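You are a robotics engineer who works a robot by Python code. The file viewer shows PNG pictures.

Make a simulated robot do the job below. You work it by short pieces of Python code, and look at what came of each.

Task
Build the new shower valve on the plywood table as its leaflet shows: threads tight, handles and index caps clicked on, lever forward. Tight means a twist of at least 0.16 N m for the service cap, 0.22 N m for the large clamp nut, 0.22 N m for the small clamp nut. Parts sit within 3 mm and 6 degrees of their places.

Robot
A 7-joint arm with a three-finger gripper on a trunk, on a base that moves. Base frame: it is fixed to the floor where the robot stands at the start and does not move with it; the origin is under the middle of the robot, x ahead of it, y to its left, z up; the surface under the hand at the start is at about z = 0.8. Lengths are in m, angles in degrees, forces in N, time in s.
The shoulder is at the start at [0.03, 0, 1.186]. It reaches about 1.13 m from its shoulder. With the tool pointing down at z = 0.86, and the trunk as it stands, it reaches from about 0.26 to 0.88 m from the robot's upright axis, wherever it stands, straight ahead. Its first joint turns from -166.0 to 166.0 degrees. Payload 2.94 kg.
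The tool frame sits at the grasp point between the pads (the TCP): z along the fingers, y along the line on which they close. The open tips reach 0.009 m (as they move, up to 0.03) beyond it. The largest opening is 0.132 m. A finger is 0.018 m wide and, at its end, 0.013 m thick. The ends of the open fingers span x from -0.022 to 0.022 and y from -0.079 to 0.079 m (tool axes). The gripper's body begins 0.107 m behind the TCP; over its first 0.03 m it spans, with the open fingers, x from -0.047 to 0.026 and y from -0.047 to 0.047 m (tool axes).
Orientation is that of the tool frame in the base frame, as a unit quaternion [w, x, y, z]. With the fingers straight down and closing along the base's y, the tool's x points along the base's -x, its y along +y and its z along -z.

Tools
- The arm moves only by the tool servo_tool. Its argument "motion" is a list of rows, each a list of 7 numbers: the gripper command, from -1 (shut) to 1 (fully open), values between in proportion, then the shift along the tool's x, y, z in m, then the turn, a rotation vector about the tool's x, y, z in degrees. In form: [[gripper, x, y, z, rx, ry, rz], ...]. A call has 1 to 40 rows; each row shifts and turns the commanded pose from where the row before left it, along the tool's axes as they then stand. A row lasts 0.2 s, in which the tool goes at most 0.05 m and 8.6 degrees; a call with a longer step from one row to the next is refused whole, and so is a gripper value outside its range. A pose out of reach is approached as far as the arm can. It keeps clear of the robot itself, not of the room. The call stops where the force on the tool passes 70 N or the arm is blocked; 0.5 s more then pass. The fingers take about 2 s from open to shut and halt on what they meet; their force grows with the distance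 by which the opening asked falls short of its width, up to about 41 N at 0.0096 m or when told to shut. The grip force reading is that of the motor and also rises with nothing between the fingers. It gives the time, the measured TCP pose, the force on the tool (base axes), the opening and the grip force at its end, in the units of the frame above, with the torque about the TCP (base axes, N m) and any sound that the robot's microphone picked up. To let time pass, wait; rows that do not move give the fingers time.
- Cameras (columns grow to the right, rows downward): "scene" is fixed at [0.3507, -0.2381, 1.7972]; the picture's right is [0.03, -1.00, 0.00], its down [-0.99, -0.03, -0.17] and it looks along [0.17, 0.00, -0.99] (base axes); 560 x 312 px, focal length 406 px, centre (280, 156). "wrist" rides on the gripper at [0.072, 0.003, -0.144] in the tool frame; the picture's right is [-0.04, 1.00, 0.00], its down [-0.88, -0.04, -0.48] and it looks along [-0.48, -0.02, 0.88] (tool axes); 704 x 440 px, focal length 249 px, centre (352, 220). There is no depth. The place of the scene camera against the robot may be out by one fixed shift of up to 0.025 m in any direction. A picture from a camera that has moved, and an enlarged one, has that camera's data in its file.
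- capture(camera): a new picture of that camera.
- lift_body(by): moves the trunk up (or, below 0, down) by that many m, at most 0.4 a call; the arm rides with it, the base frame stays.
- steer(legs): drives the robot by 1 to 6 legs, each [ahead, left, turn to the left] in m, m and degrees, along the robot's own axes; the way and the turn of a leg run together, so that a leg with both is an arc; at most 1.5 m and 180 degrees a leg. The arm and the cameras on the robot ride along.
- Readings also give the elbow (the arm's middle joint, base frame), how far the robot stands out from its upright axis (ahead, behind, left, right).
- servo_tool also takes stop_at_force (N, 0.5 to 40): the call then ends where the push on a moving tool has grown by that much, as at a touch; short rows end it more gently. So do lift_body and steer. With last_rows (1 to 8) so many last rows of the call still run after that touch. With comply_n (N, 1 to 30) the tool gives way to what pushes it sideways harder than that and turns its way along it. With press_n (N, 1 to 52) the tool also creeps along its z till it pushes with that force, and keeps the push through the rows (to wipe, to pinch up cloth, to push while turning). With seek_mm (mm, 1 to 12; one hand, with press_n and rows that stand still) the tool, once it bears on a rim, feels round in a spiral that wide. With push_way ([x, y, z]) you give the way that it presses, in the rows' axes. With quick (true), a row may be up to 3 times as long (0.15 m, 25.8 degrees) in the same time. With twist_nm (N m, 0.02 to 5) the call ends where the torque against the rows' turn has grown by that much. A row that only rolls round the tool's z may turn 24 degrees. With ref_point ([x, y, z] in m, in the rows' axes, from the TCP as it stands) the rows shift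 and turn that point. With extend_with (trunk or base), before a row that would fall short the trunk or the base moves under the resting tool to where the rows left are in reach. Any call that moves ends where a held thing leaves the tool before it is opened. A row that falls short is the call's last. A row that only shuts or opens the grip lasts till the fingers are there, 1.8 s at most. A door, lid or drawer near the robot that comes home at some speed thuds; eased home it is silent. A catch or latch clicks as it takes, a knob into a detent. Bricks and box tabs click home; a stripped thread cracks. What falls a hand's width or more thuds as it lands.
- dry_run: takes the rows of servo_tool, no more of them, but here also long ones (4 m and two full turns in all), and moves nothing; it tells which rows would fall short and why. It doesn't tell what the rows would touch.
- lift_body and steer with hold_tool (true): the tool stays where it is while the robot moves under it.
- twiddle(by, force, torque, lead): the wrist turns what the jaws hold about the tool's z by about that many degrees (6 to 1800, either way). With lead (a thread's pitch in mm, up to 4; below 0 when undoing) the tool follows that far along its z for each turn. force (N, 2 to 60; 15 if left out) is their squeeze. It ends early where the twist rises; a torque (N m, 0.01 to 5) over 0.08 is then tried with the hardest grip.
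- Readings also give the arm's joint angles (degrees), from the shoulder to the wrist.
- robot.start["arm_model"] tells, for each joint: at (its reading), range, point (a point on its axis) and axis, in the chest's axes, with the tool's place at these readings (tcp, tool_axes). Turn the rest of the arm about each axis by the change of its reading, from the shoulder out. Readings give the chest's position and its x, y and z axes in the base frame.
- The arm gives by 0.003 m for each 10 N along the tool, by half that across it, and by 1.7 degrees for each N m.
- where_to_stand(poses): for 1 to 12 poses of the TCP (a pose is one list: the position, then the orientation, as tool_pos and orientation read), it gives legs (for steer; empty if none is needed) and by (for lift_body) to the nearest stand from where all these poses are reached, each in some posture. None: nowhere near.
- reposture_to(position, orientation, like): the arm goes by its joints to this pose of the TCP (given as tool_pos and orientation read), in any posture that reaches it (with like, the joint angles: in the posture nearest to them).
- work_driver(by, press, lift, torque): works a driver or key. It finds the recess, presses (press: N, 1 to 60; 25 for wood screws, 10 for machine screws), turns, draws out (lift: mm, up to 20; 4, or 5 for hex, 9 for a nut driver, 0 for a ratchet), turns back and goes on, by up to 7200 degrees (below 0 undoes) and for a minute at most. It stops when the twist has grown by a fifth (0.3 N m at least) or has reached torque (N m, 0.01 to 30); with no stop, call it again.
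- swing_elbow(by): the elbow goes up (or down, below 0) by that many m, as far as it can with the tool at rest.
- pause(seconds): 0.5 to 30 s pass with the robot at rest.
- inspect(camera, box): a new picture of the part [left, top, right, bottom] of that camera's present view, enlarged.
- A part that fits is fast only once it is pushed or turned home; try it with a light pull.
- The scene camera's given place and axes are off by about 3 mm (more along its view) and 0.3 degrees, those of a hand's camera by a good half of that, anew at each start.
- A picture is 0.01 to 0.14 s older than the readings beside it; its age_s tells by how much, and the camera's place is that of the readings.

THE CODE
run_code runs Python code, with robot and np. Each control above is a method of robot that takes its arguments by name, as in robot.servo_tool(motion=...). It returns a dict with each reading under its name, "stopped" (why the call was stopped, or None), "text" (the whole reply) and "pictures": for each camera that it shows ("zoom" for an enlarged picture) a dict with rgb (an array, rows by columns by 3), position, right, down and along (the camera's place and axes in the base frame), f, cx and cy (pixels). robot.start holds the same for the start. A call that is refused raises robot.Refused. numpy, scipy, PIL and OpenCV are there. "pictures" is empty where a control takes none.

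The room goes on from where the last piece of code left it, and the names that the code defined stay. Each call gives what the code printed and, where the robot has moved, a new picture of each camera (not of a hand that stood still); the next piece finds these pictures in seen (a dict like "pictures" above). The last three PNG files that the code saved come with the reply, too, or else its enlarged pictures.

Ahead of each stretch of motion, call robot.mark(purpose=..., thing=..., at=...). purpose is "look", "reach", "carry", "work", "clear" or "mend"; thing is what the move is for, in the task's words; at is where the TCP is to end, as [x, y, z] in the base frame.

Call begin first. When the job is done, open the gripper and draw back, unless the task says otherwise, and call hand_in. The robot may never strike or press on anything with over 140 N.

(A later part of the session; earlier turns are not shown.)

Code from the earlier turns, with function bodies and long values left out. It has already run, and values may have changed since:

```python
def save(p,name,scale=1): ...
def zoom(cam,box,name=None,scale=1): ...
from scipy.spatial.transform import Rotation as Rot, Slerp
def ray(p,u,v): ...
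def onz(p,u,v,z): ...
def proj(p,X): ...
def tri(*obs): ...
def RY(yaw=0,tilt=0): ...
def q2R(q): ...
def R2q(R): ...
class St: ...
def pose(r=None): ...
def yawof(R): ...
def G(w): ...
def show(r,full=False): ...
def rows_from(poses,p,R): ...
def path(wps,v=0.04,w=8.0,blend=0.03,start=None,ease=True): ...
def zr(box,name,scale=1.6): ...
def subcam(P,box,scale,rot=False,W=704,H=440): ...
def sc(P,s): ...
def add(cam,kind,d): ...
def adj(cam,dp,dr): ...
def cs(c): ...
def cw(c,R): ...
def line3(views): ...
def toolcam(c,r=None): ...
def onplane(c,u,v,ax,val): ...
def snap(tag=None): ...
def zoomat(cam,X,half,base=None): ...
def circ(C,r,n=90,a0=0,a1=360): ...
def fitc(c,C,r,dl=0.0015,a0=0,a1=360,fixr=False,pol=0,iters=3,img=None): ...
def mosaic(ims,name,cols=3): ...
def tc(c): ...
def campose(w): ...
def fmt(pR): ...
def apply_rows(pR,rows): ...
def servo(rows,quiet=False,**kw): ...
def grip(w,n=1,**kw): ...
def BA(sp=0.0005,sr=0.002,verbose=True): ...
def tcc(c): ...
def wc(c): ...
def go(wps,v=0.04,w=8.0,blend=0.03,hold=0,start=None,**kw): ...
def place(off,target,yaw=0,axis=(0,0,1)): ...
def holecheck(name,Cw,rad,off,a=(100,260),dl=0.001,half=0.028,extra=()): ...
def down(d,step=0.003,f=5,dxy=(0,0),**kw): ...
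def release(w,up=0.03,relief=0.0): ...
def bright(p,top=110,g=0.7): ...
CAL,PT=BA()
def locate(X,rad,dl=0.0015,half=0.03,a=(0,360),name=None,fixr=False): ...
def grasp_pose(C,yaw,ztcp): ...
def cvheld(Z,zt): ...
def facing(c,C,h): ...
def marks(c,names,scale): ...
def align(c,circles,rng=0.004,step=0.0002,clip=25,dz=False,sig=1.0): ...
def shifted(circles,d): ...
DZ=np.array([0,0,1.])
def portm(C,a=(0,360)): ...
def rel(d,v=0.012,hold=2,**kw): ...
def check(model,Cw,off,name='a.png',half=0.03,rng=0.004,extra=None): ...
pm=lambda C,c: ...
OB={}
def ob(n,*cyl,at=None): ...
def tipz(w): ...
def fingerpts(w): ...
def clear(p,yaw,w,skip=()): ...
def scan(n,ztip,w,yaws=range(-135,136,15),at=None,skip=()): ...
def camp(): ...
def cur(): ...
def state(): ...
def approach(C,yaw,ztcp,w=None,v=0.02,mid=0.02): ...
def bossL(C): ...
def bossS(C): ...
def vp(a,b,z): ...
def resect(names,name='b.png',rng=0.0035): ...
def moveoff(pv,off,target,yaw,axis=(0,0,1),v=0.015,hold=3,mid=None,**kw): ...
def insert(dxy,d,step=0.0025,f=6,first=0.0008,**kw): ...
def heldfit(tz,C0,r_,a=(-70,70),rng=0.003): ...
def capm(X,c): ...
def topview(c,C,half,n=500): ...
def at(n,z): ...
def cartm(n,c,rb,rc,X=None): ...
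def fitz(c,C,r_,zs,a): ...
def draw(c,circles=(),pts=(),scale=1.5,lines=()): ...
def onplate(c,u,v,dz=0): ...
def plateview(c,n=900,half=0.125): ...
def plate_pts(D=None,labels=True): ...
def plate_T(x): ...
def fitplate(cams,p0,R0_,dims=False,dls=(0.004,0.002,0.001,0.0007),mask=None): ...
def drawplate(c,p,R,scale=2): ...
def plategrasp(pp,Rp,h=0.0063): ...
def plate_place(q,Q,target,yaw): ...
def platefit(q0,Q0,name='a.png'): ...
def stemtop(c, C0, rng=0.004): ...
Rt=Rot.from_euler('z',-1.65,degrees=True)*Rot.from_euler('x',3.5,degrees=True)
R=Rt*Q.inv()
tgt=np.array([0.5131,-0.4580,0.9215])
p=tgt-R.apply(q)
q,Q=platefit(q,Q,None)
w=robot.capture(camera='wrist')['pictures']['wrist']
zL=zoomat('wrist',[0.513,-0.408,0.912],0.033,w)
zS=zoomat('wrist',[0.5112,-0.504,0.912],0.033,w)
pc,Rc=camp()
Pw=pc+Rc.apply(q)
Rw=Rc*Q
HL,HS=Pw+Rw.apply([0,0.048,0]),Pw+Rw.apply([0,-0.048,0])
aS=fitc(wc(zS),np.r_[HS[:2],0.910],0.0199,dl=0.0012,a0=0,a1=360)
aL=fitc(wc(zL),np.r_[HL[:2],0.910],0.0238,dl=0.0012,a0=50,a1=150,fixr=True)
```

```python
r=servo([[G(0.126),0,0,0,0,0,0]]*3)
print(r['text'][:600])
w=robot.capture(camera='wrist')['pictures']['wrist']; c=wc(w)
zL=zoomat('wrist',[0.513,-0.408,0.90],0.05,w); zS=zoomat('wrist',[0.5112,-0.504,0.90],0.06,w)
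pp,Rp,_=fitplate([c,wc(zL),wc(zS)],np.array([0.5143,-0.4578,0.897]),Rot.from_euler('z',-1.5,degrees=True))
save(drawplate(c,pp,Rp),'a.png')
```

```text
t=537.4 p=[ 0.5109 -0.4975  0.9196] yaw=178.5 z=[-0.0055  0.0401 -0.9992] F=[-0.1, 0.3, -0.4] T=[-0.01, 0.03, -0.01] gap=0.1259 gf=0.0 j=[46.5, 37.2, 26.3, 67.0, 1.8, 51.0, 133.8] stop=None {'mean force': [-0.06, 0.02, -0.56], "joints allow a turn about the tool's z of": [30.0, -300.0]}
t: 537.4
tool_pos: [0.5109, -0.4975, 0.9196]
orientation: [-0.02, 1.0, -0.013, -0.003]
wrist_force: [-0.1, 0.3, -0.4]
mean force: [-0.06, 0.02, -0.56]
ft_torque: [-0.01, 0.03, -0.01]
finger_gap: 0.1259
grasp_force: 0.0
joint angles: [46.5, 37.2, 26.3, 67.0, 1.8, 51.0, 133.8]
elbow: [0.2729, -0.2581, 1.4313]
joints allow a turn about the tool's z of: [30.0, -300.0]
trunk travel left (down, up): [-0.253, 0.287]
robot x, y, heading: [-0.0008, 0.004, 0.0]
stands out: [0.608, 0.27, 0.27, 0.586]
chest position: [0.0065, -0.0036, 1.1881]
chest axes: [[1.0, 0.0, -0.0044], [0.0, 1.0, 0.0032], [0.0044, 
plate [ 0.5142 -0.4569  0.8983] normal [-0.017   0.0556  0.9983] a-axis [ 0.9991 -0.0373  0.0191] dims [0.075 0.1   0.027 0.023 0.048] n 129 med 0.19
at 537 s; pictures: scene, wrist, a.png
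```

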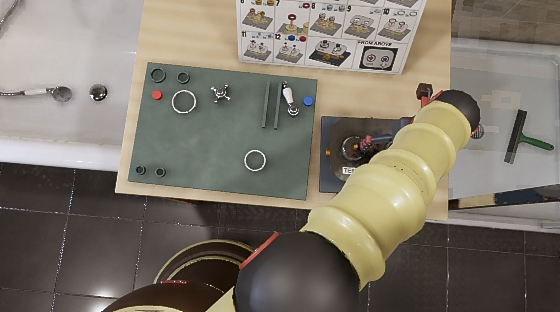

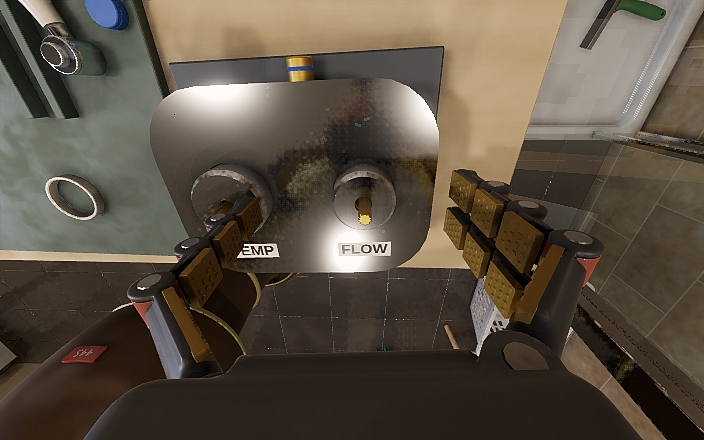

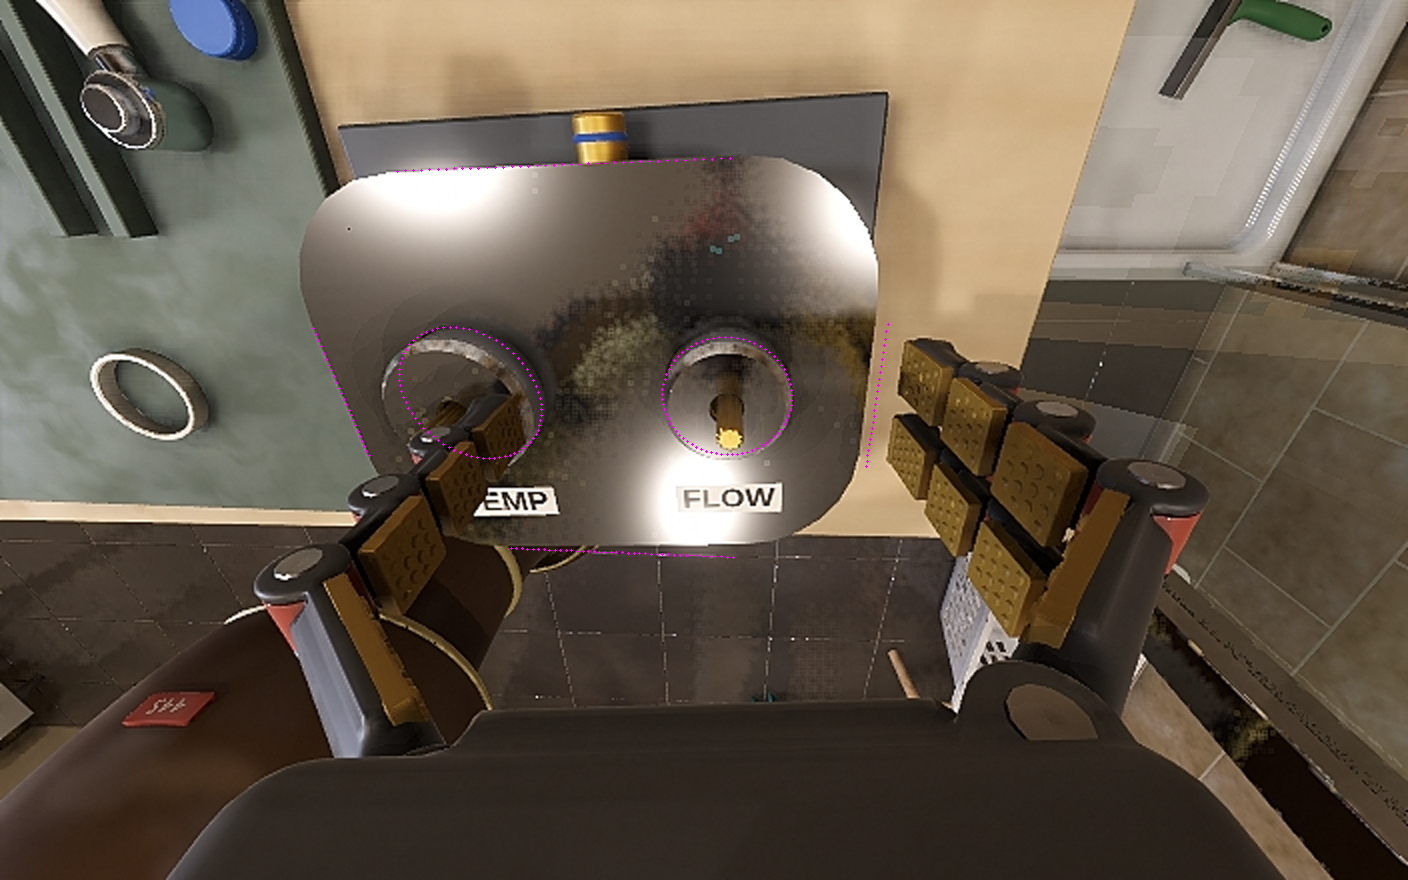

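```python
def outer_mask(cs_):
    def m(c,U):
        X=np.array([onz(c,u,v,0.895) for u,v in U]); d=np.minimum(np.linalg.norm(X[:,:2]-cs_[0],axis=1),np.linalg.norm(X[:,:2]-cs_[1],axis=1)); return d>0.04
    return m
mk=outer_mask([np.array([0.5156,-0.4098]),np.array([0.513,-0.506])])
pp,Rp,_=fitplate([c,wc(zL),wc(zS)],np.array([0.5143,-0.4578,0.893]),Rot.from_euler('z',-1.5,degrees=True),mask=mk)
save(drawplate(c,pp,Rp),'a.png'); save(drawplate(wc(zS),pp,Rp,1.5),'b.png'); save(drawplate(wc(zL),pp,Rp,1.5),'c.png')
LV1=wc(zoomat('wrist',PT['lever']+[0.02,0.005,-0.01],0.045,w))
```

```text
plate [ 0.5145 -0.4565  0.8923] normal [-0.0022  0.0015  1.    ] a-axis [ 0.9997 -0.026   0.0022] dims [0.075 0.1   0.027 0.023 0.048] n 96 med 0.02
at 537 s; pictures: a.png, b.png, c.png
```

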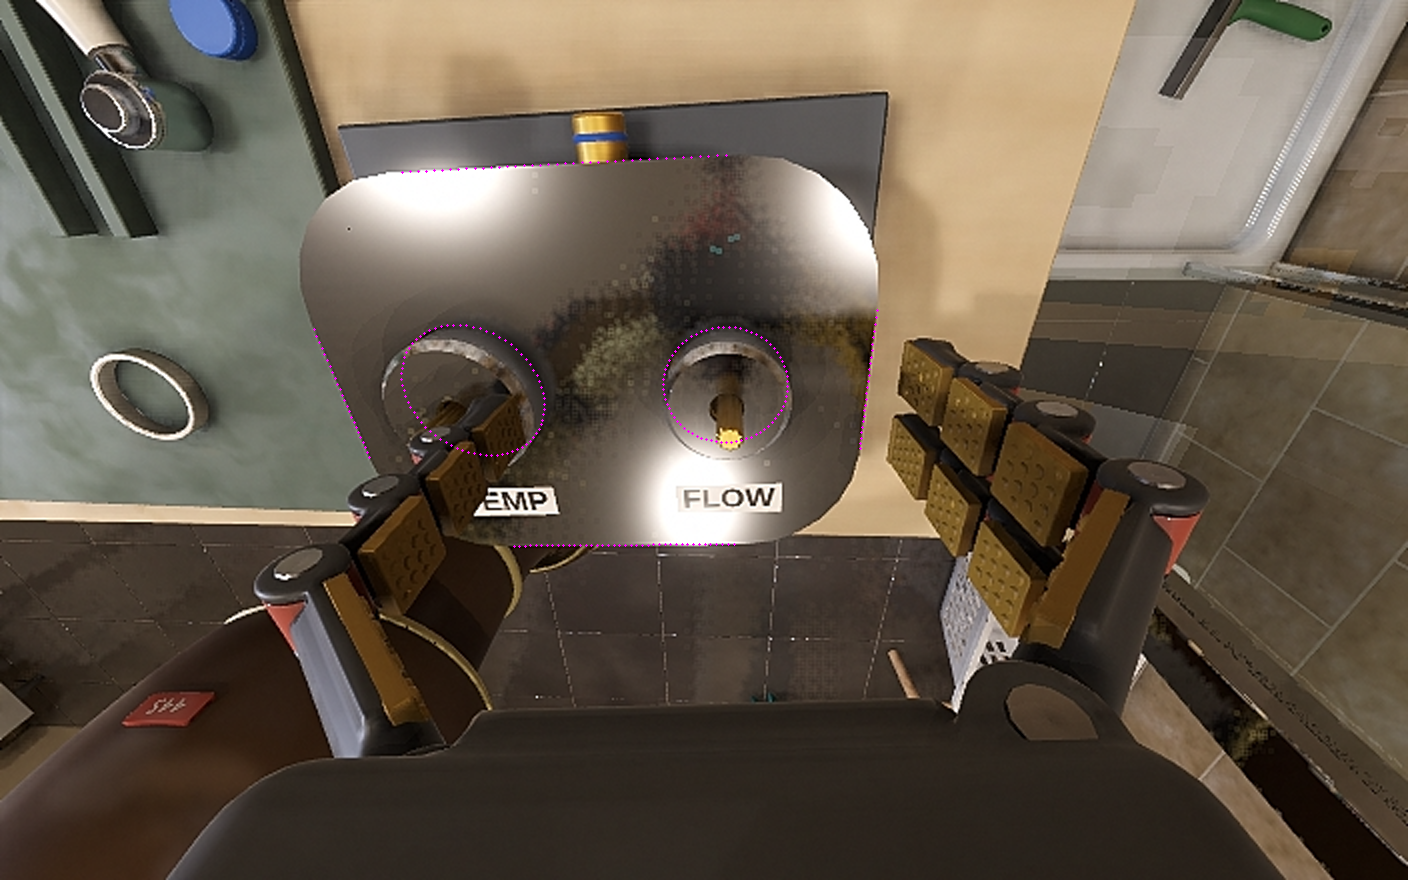

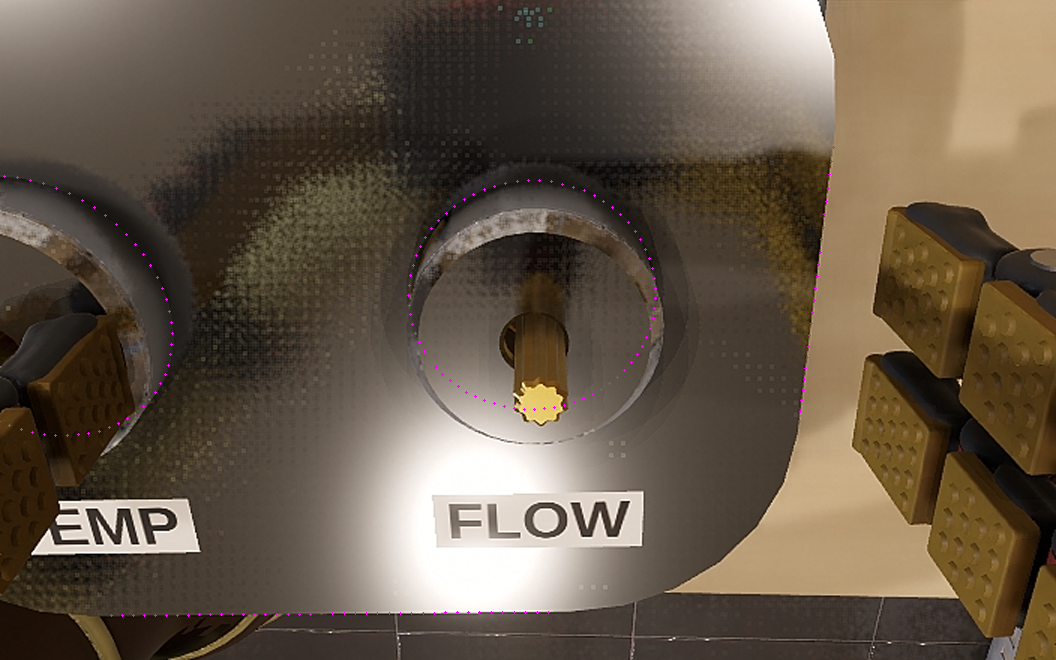

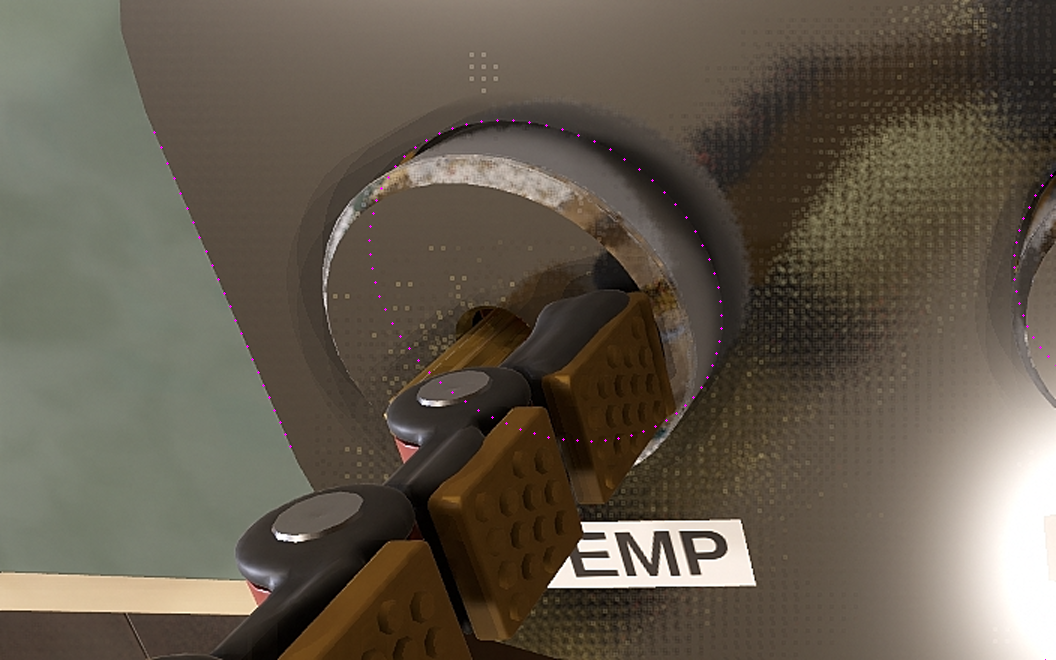

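```python
OB.pop('plate',None)
PZ=0.892
scan('ringL',0.815,0.074,yaws=range(-180,-89,15))
robot.mark(purpose='clear',thing='cover plate',at=[0.511,-0.497,0.97])
p0,R_=cur()
p,R=grasp_pose(PT['ringL'],-150,0.872)
robot.mark(purpose='reach',thing='large trim ring',at=[0.6378,0.0015,0.8425])
r=go([(p0+[0,0,0.06],None,G(0.124)),(np.array([0.55,-0.33,0.975]),RY(-170),G(0.10)),(p+[-0.01,-0.04,0.05],R,G(0.074)),(p,R,G(0.074))],v=0.045,blend=0.035,hold=2)
state()
w=robot.capture(camera='wrist')['pictures']['wrist']; z=zoomat('wrist',PT['ringL'],0.042,w); c=wc(z)
d,s=align(c,[(PT['ringL'],0.0267),(PT['ringL'],0.0297)],0.004); print(d,s)
a=fitc(c,PT['ringL']+d,0.0268,dl=0.0008); b=fitc(c,PT['ringL']+d,0.0297,dl=0.0008); print(a,b)
save(draw(c,[(a[0],a[1]),(b[0],b[1])]),'a.png')
CR2=wc(zoomat('wrist',PT['cross']-0.01*DZ,0.04,w)); save(CR2,'c.png',1.3)
```

```text
ringL [(-180, 0.0081, 'cross'), (-165, 0.0104, 'cross'), (-150, 0.0064, 'cross'), (-135, 0.007, 'cross'), (-120, -0.0015, 'gtip'), (-105, -0.006, 'gtip'), (-90, -0.0023, 'gtip')]
t=541.6 p=[0.6382 0.0036 0.8705] yaw=-150.1 z=[-0.0058 -0.0015 -1.    ] F=[0.8, -0.2, -0.1] T=[-0.01, -0.04, 0.0] gap=0.0744 gf=0.0 j=[-0.1, 28.2, 34.8, 80.3, -0.1, 36.7, 150.3] stop=None {'mean force': [0.16, -0.36, -0.26], "joints allow a turn about the tool's z of": [20.0, -320.0]}
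cmd [0.6374 0.0022 0.872 ] yaw=-150.00 z=[-0. -0.] | cam [0.6372 0.002  0.8707] yaw=-150.10 z=[-0.0049  0.0002] | fused [0.6377 0.0028 0.8706] yaw=-150.09 z=[-0.0054 -0.0007]
[-0.0007  0.0006  0.    ] 0.963399633708733
(array([0.6371, 0.0021, 0.8226]), np.float64(0.02676599614103411), 1.0) (array([0.637 , 0.0021, 0.8226]), np.float64(0.029819793421172976), 0.9833333333333333)
at 542 s; pictures: scene, wrist, a.png, c.png
```

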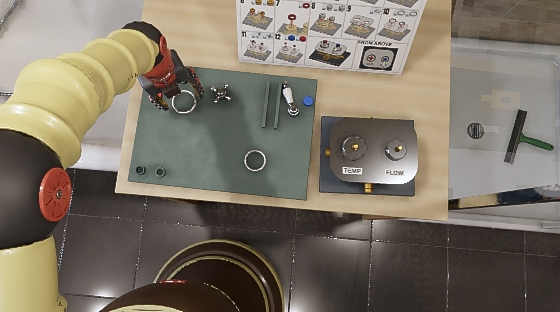

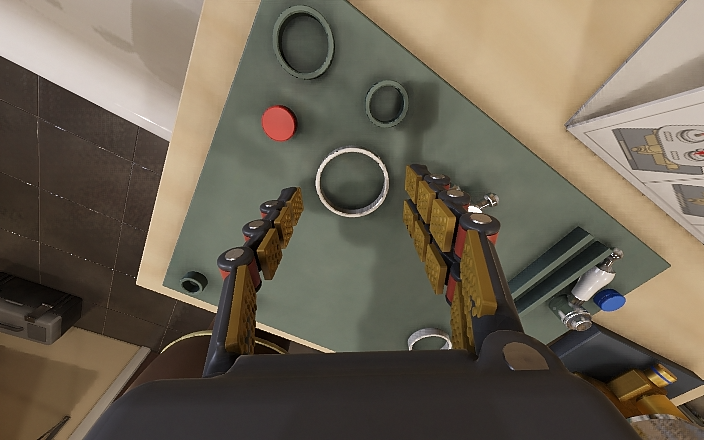

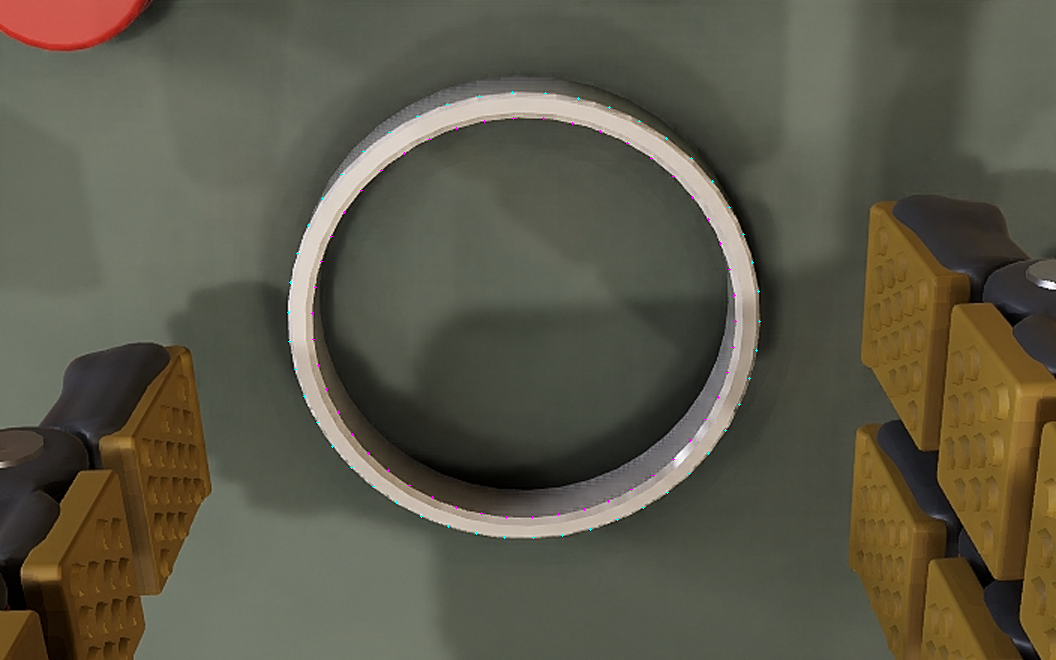

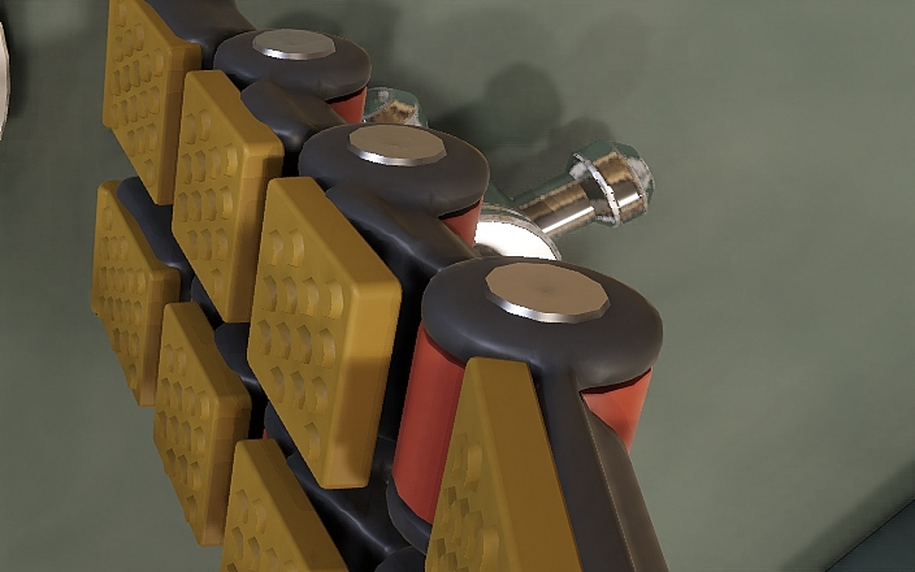

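```python
RD1=wc(zoomat('wrist',PT['red'],0.02,w))
C1=b[0].copy()
pc,Rc=camp(); pf,Rf=cur()
p,R=grasp_pose(C1,-150,0.8428); p[:2]+=(pf-pc)[:2]
r=go([(p+[0,0,0.012],R,G(0.069)),(p,R,G(0.069))],v=0.012,start=(pf,Rf),stop_at_force=2.5)
state()
if not r['stopped']:
    r=grip(0.054)
    w=robot.capture(camera='wrist')['pictures']['wrist']; z=zoomat('wrist',C1,0.042,w); tz=tcc(z)
    ZT=cur()[0][2]-0.8226
    a=fitc(tz,[0,0.0008,ZT],0.0268,dl=0.001); print(ZT,a)
    save(draw(tz,[(a[0],a[1])]),'b.png')
    if 0.057<r['finger_gap']<0.062:
        off=a[0].copy()
        robot.mark(purpose='carry',thing='large trim ring',at=[0.513,-0.408,0.921])
        p0,R_=cur()
        p,R=place(off,[*PT['pL'][:2],0.949],-165)
        r=go([(p0+[0,0,0.07],None,None),(np.array([p[0]+0.03,p[1]+0.11,p[2]+0.012]),R,None),(p+[0,0,0.012],R,None),(p,R,None)],v=0.045,blend=0.035,hold=2)
        state()
        w=robot.capture(camera='wrist')['pictures']['wrist']; z=zoomat('wrist',[0.513,-0.408,0.935],0.045,w); tz=tcc(z)
        a=fitc(tz,off,0.0268,dl=0.001); print(a)
        save(draw(tz,[(a[0],a[1])]),'a.png')
```

```text
t=543.2 p=[0.6384 0.0035 0.8436] yaw=-150.1 z=[ 0.003  -0.0033 -1.    ] F=[-0.1, -0.6, -1.1] T=[0.02, 0.0, -0.02] gap=0.0697 gf=0.1 j=[-0.2, 30.4, 35.8, 79.5, -0.2, 33.9, 150.5] stop=None {"joints allow a turn about the tool's z of": [20.0, -320.0]}
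cmd [0.6371 0.0036 0.8428] yaw=-150.00 z=[0. 0.] | cam [0.6387 0.0019 0.8433] yaw=-150.04 z=[ 0.0025 -0.0035] | fused [0.6386 0.0027 0.8434] yaw=-150.07 z=[ 0.0027 -0.0034]
t=544.4 p=[0.6381 0.0031 0.8439] yaw=-150.1 z=[ 0.001  -0.0039 -1.    ] F=[0.5, -0.4, -1.0] T=[0.01, 0.05, 0.0] gap=0.059 gf=20.7 j=[-0.2, 30.4, 35.8, 79.5, -0.3, 34.0, 150.6] stop=None {'mean force': [-0.01, 0.2, 0.25], "joints allow a turn about the tool's z of": [20.0, -320.0]}
0.021125536647502274 (array([-0.0003,  0.0006,  0.0211]), np.float64(0.026870679288194612), 1.0)
t=548.4 p=[ 0.5113 -0.406   0.9688] yaw=-164.7 z=[ 0.0051  0.0067 -1.    ] F=[0.6, -0.8, 0.6] T=[-0.02, -0.01, -0.02] gap=0.059 gf=20.4 j=[40.4, 23.9, 29.9, 79.2, 0.5, 46.8, 124.1] stop=None {'mean force': [0.06, -0.04, -0.31], "joints allow a turn about the tool's z of": [40.0, -290.0]}
cmd [ 0.5134 -0.4073  0.9701] yaw=-165.00 z=[-0.  0.] | cam [ 0.5131 -0.4085  0.9682] yaw=-164.83 z=[0.0052 0.0038] | fused [ 0.5122 -0.4073  0.9685] yaw=-164.77 z=[0.0052 0.0052]
(array([-0.0003,  0.0006,  0.0211]), np.float64(0.02686324220312036), 0.9666666666666667)
at 548 s; pictures: scene, wrist, b.png, a.png
```

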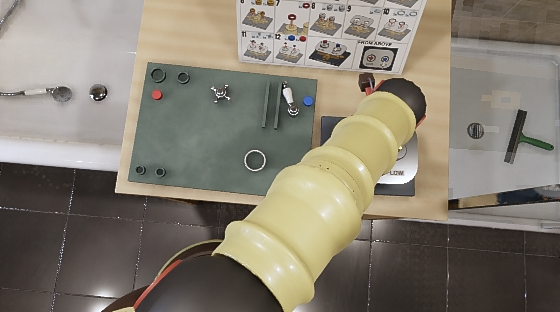

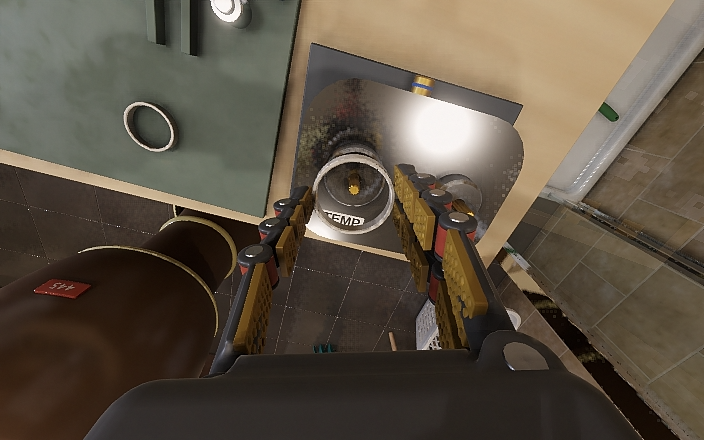

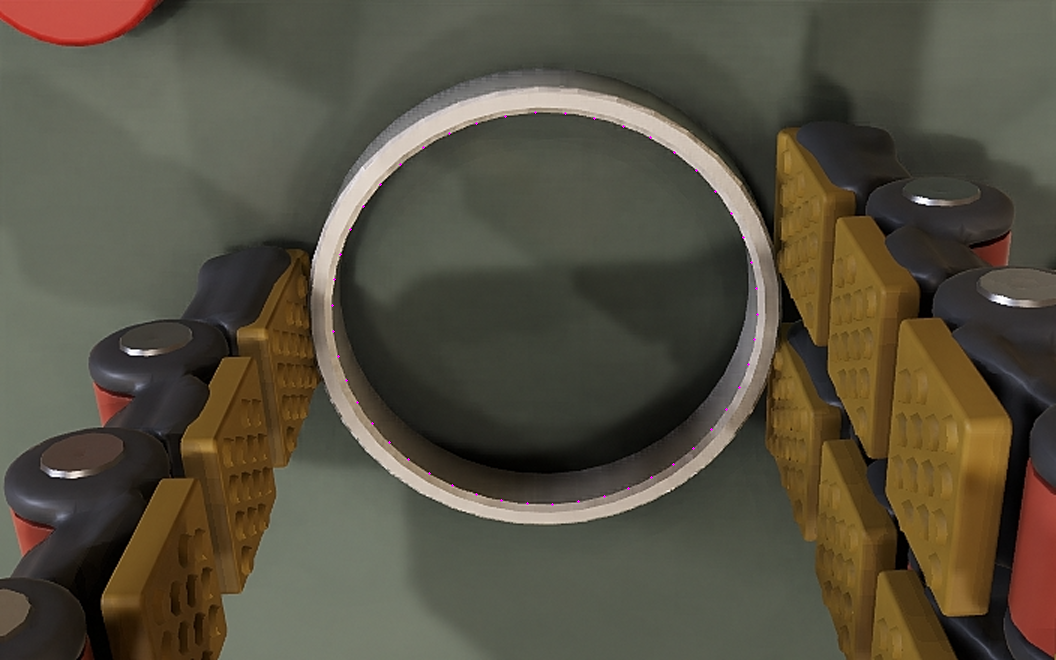

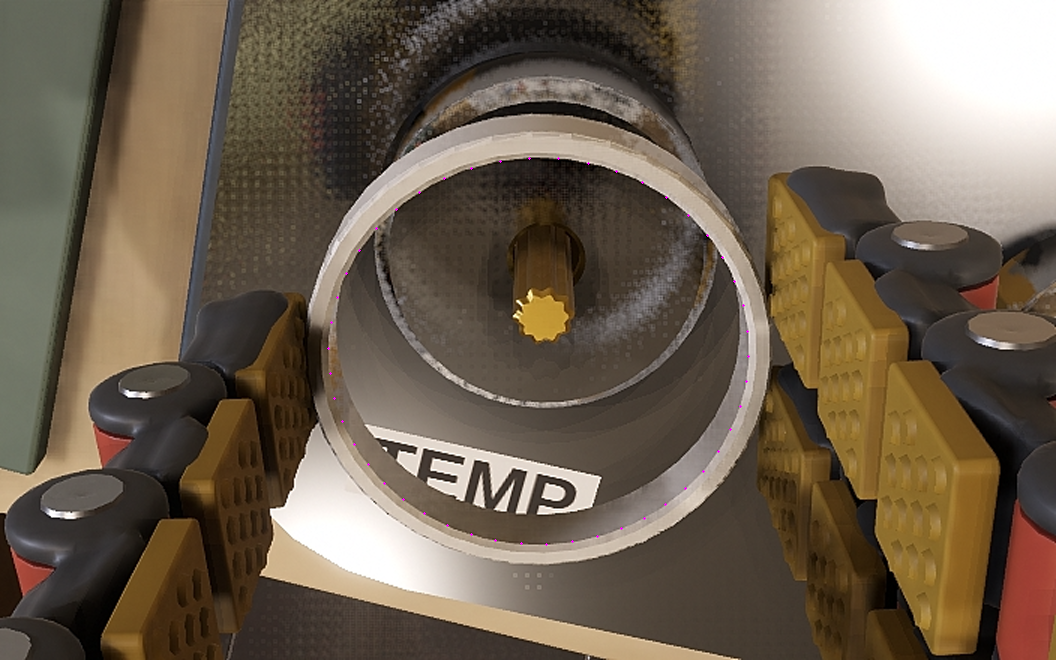

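```python
def sleeve(c,key,a0=0,a1=360,rng=0.004):
    r_=0.0238 if key=='pL' else 0.0199
    C0=np.r_[PT[key][:2],0.910]; d,s=align(c,[(C0,r_,a0,a1),(C0,0.0058)],rng,0.00025)
    f=fitc(c,C0+d,r_,dl=0.0006,a0=a0,a1=a1); print('sleeve',C0+d,round(s,2),f); return f
c=wc(z); f=sleeve(c,'pL',90,300); S=stemtop(c,[*f[0][:2],0.932]); print('stem',S)
save(draw(c,[(f[0],f[1]),(S[0],0.0035)]),'b.png')
assert np.linalg.norm(f[0][:2]-S[0][:2])<0.0015
r=moveoff(camp(),off,[*f[0][:2],0.9215],-165,v=0.015,mid=0.012,hold=2)
w=robot.capture(camera='wrist')['pictures']['wrist']; z=zoomat('wrist',[0.513,-0.408,0.915],0.042,w); c=wc(z)
S=stemtop(c,[*f[0][:2],0.932]); print('stem',S)
f=fitc(c,np.r_[S[0][:2],0.910],0.0238,dl=0.001,a0=95,a1=295); print(f)
pc,Rc=camp(); X=pc+Rc.apply(off); print('ring',X,f[0][:2]-X[:2])
save(draw(c,[(f[0],f[1]),(S[0],0.0035),(X,0.0268)]),'a.png')
```

```text
sleeve [ 0.5145 -0.4101  0.91  ] 0.62 (array([ 0.5146, -0.41  ,  0.91  ]), np.float64(0.023869231735979407), 0.9083333333333333)
stem (array([ 0.5137, -0.4097,  0.932 ]), np.float64(0.003171026537975668))
t=549.5 p=[ 0.5147 -0.4091  0.944 ] yaw=-165.4 z=[-0.004  -0.0005 -1.    ] F=[0.1, -1.0, -0.2] T=[-0.01, 0.03, -0.02] gap=0.059 gf=20.4 j=[40.2, 26.0, 30.7, 78.4, -0.2, 44.7, 125.3] stop=None {'mean force': [-0.09, 0.5, -0.42], "joints allow a turn about the tool's z of": [40.0, -290.0]}
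stem (array([ 0.5125, -0.4098,  0.932 ]), np.float64(0.0032173649930800317))
(array([ 0.5146, -0.4105,  0.91  ]), np.float64(0.025302220951192222), 0.9166666666666666)
ring [ 0.5139 -0.4106  0.9225] [0.0008 0.0001]
at 550 s; pictures: scene, wrist, b.png, a.png
```

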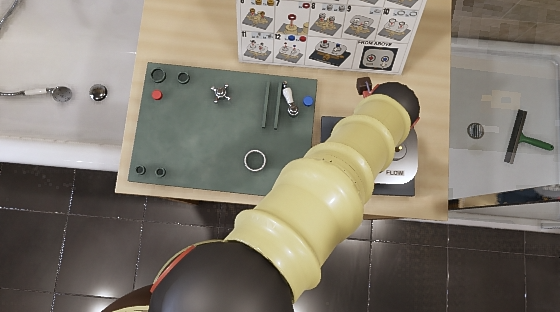

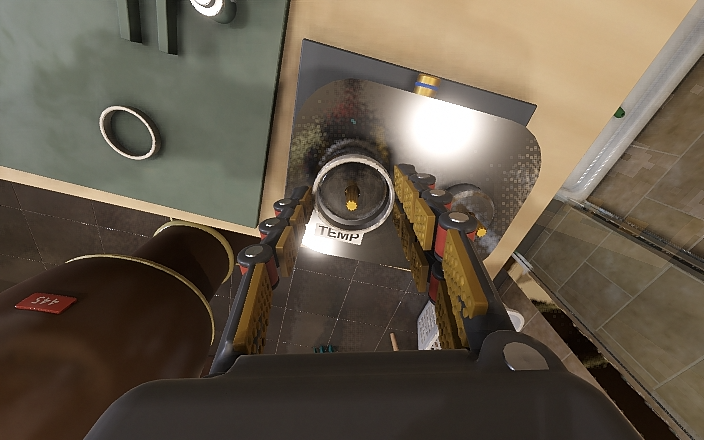

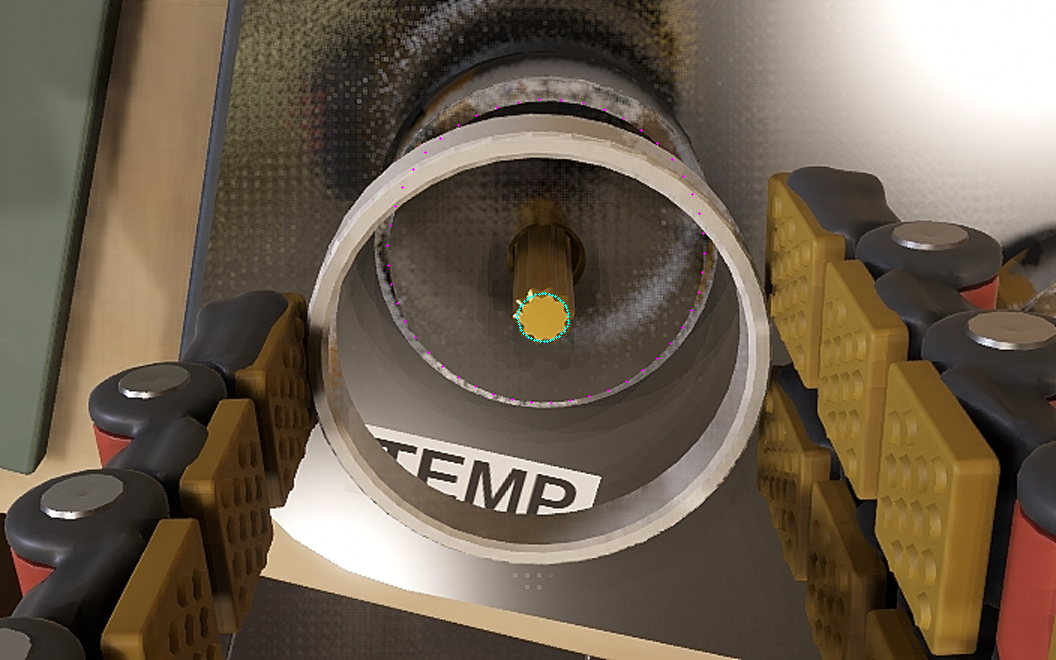

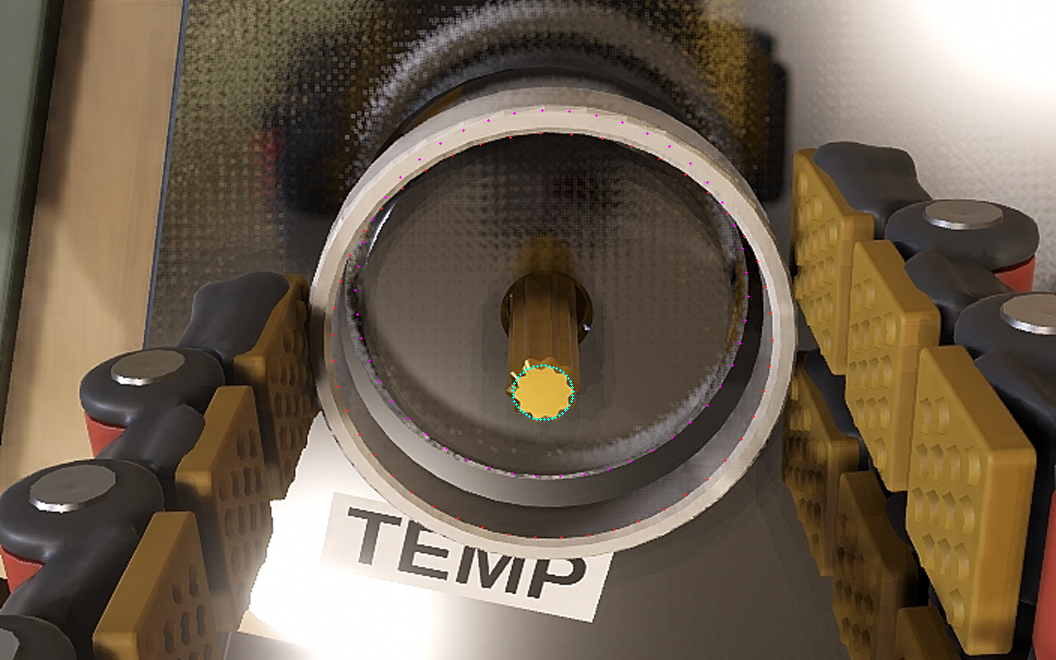

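```python
r=insert([-0.0003,0.0003],0.0235,step=0.003,f=5)
state()
w=robot.capture(camera='wrist')['pictures']['wrist']; z=zoomat('wrist',[0.513,-0.408,0.905],0.045,w); c=wc(z)
pc,Rc=camp(); X=pc+Rc.apply(off); print('ring',X)
print(fitc(tcc(z),off,0.0298,dl=0.0008,a0=-80,a1=80,fixr=True))
save(draw(c,[(X,0.0298)]),'a.png')
```

```text
t=551.5 p=[ 0.5139 -0.4082  0.9212] yaw=-165.4 z=[-0.0037 -0.0025 -1.    ] F=[-0.9, 0.7, 4.7] T=[-0.05, 0.01, -0.01] gap=0.059 gf=20.3 j=[40.2, 27.4, 31.5, 78.0, -0.2, 42.8, 125.4] stop=None {"joints allow a turn about the tool's z of": [40.0, -290.0]}
cmd [ 0.5141 -0.4092  0.9203] yaw=-165.39 z=[-0.0027 -0.0006] | cam [ 0.5145 -0.4088  0.9211] yaw=-165.43 z=[-0.0003 -0.0011] | fused [ 0.5142 -0.4085  0.9212] yaw=-165.42 z=[-0.002  -0.0018]
ring [ 0.5144 -0.4095  0.9   ]
(array([-0.0003,  0.0005,  0.0211]), 0.0298, 0.9666666666666667)
at 552 s; pictures: scene, wrist, a.png
```

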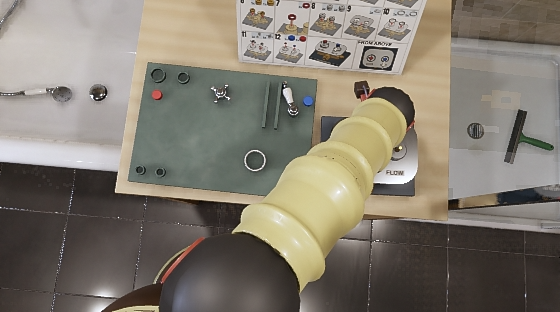

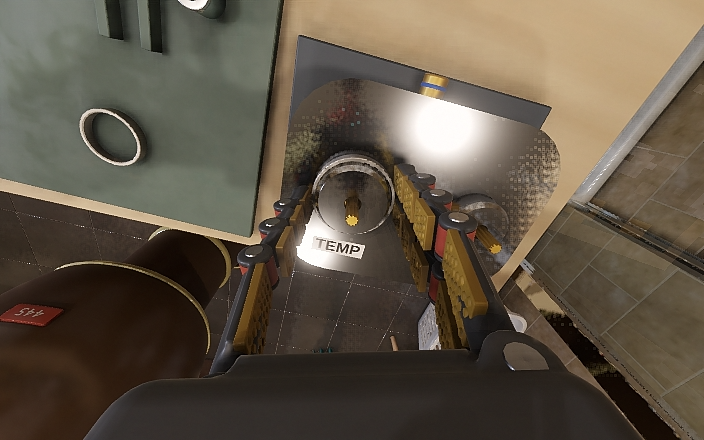

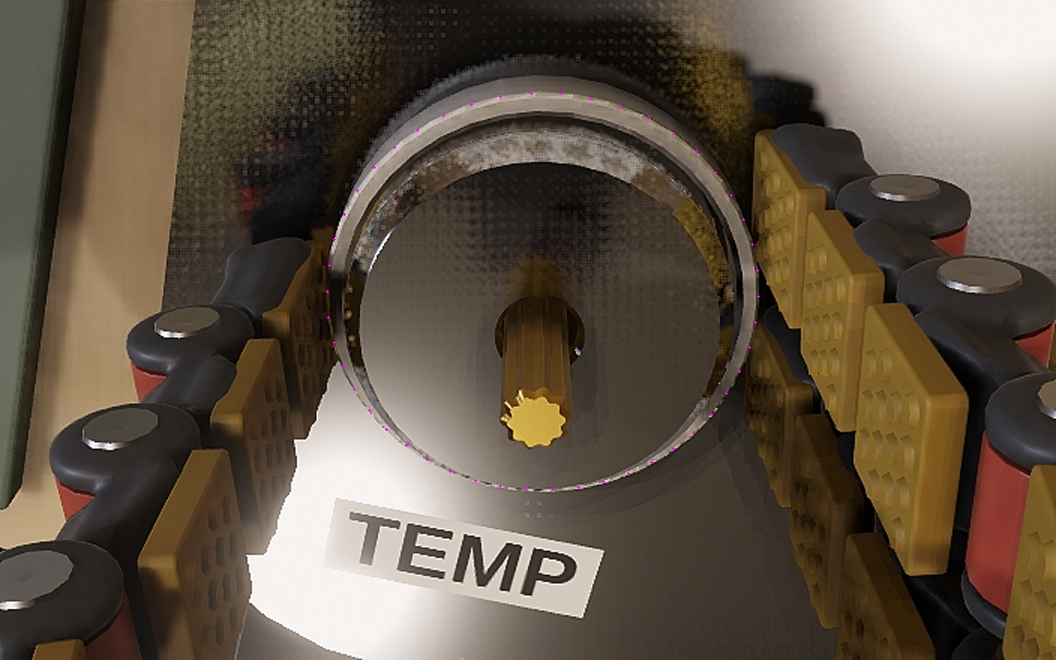

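```python
OB.pop('ringL',None)
robot.mark(purpose='clear',thing='large trim ring',at=[0.513,-0.408,0.975])
release(0.068,relief=0.001)
p0,R_=cur()
p,R=grasp_pose(PT['ringS'],-160,0.872)
robot.mark(purpose='reach',thing='small trim ring',at=[0.4929,-0.1813,0.8435])
r=go([(p0+[0,0,0.06],None,G(0.068)),(p+[0.003,-0.04,0.085],R,G(0.064)),(p,R,G(0.064))],v=0.045,blend=0.035,hold=2)
state()
w=robot.capture(camera='wrist')['pictures']['wrist']; z=zoomat('wrist',PT['ringS'],0.038,w); c=wc(z)
C0=np.r_[PT['ringS'][:2],0.8226]
d,s=align(c,[(C0,0.0229),(C0,0.0259)],0.004); print(d,s)
a=fitc(c,C0+d,0.0229,dl=0.0008); b=fitc(c,C0+d,0.0259,dl=0.0008); print(a,b)
save(draw(c,[(a[0],a[1]),(b[0],b[1])]),'a.png')
```

```text
t=552.5 p=[ 0.5148 -0.4075  0.9203] yaw=-165.4 z=[-0.0037 -0.0025 -1.    ] F=[-0.2, 0.5, 0.3] T=[-0.04, -0.02, 0.02] gap=0.0677 gf=0.0 j=[40.1, 27.5, 31.6, 78.1, -0.3, 42.6, 125.5] stop=None {"joints allow a turn about the tool's z of": [40.0, -290.0]}
t=555.6 p=[ 0.4922 -0.1813  0.872 ] yaw=-159.6 z=[-0.0007  0.0039 -1.    ] F=[-0.7, -0.7, -0.2] T=[0.01, -0.02, 0.01] gap=0.0638 gf=0.1 j=[21.7, 15.1, 41.7, 96.3, 0.6, 26.9, 137.4] stop=None {'mean force': [0.11, 0.46, 0.09], "joints allow a turn about the tool's z of": [30.0, -310.0]}
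cmd [ 0.4927 -0.1806  0.872 ] yaw=-160.00 z=[0. 0.] | cam [ 0.4924 -0.1818  0.8715] yaw=-159.64 z=[0.0026 0.0039] | fused [ 0.4923 -0.1816  0.8718] yaw=-159.62 z=[0.001  0.0039]
[ 0.0008 -0.0006  0.    ] 0.9536795094570946
(array([ 0.4938, -0.1819,  0.8226]), np.float64(0.02277887427043283), 1.0) (array([ 0.4937, -0.1819,  0.8226]), np.float64(0.02584941045069445), 1.0)
at 556 s; pictures: scene, wrist, a.png
```

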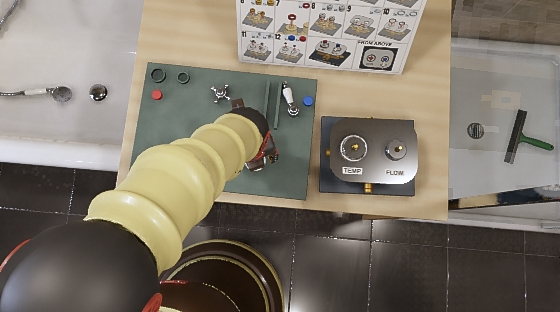

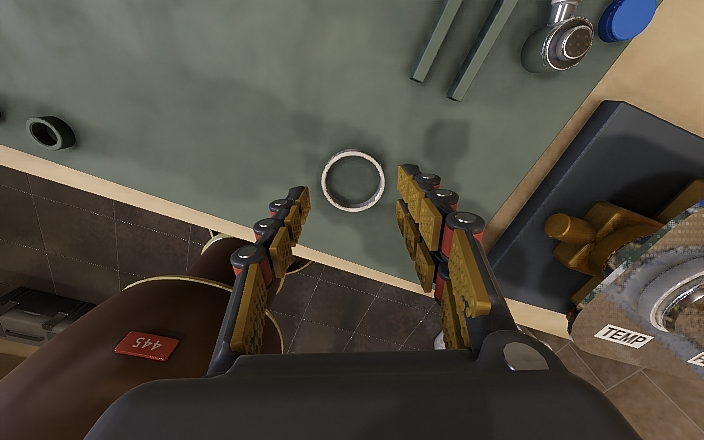

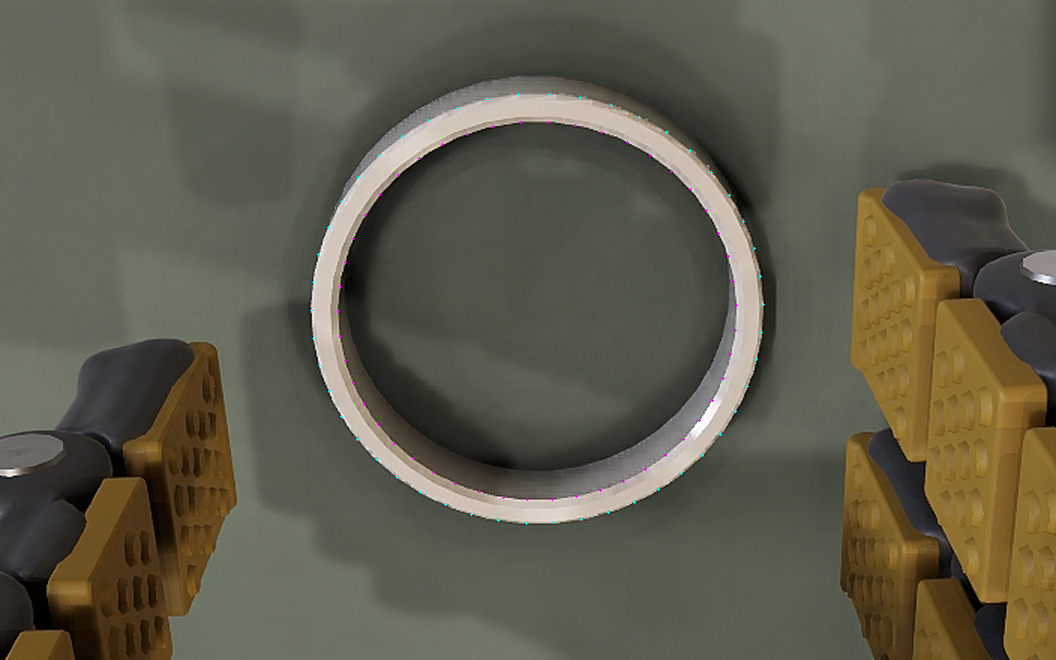

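```python
LV2=wc(zoomat('wrist',PT['lever']+[0.0,0.0,-0.01],0.035,w))
C1=b[0].copy()
pc,Rc=camp(); pf,Rf=cur()
p,R=grasp_pose(C1,-160,0.8440); p[:2]+=(pf-pc)[:2]
r=go([(p+[0,0,0.012],R,G(0.061)),(p,R,G(0.061))],v=0.012,start=(pf,Rf),stop_at_force=2.5)
state()
if not r['stopped']:
    r=grip(0.046)
    w=robot.capture(camera='wrist')['pictures']['wrist']; z=zoomat('wrist',C1,0.038,w); tz=tcc(z)
    ZT=cur()[0][2]-0.8226
    a=fitc(tz,[0,0.0008,ZT],0.0228,dl=0.001); print(ZT,a)
    if 0.049<r['finger_gap']<0.054:
        off=a[0].copy()
        robot.mark(purpose='carry',thing='small trim ring',at=[0.5112,-0.504,0.922])
        p0,R_=cur()
        p,R=place(off,[*PT['pS'][:2],0.949],-160)
        r=go([(p0+[0,0,0.07],None,None),(np.array([p[0]-0.01,-0.30,p[2]+0.014]),R,None),(p+[0,0,0.014],R,None),(p,R,None)],v=0.045,blend=0.035,hold=2)
        state()
        w=robot.capture(camera='wrist')['pictures']['wrist']; z=zoomat('wrist',[0.5112,-0.504,0.935],0.04,w); tz=tcc(z)
        a=fitc(tz,off,0.0228,dl=0.001); print(a)
        c=wc(z); S=stemtop(c,[*PT['pS'][:2],0.932]); print('stem',S)
        f=fitc(c,np.r_[S[0][:2],0.910],0.0199,dl=0.0008,a0=110,a1=290); print(f)
        save(draw(c,[(f[0],f[1]),(S[0],0.0035)]),'a.png')
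```

```text
t=557.2 p=[ 0.4916 -0.1802  0.8441] yaw=-160.2 z=[-0.0056 -0.003  -1.    ] F=[-0.3, 0.0, -0.9] T=[-0.05, 0.01, 0.0] gap=0.0609 gf=0.2 j=[21.4, 17.8, 42.9, 95.0, -0.4, 24.3, 139.1] stop=None {"joints allow a turn about the tool's z of": [30.0, -310.0]}
cmd [ 0.4933 -0.1809  0.844 ] yaw=-160.00 z=[-0. -0.] | cam [ 0.4917 -0.1817  0.8438] yaw=-160.16 z=[-0.0028 -0.0006] | fused [ 0.4916 -0.181   0.844 ] yaw=-160.17 z=[-0.0042 -0.0018]
t=558.1 p=[ 0.4922 -0.1807  0.8451] yaw=-160.2 z=[-0.0056 -0.003  -1.    ] F=[0.1, -0.5, -0.3] T=[0.03, 0.03, 0.01] gap=0.0512 gf=18.9 j=[21.4, 17.9, 42.8, 94.8, -0.4, 24.5, 139.1] stop=None {'mean force': [-0.18, 0.03, 0.27], "joints allow a turn about the tool's z of": [30.0, -310.0]}
0.022631315380890138 (array([0.0003, 0.0006, 0.0226]), np.float64(0.022898020837527594), 1.0)
t=560.9 p=[ 0.5107 -0.504   0.9727] yaw=-160.2 z=[ 0.0003 -0.002  -1.    ] F=[0.1, 0.1, 0.1] T=[-0.06, 0.0, 0.0] gap=0.0512 gf=18.5 j=[46.4, 33.0, 25.3, 68.5, -0.1, 52.8, 113.7] stop=None {'mean force': [0.58, -0.41, -0.34], "joints allow a turn about the tool's z of": [50.0, -280.0]}
cmd [ 0.5107 -0.5035  0.9716] yaw=-160.00 z=[0. 0.] | cam [ 0.5113 -0.5043  0.9712] yaw=-160.00 z=[ 0.0031 -0.0011] | fused [ 0.511  -0.5041  0.972 ] yaw=-160.10 z=[ 0.0017 -0.0015]
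(array([0.0003, 0.0006, 0.0226]), np.float64(0.02290305108264679), 0.9666666666666667)
stem (array([ 0.5126, -0.5051,  0.932 ]), np.float64(0.0022212166116452386))
(array([ 0.5131, -0.5048,  0.91  ]), np.float64(0.019900424659260455), 0.9666666666666667)
at 561 s; pictures: scene, wrist, a.png
```

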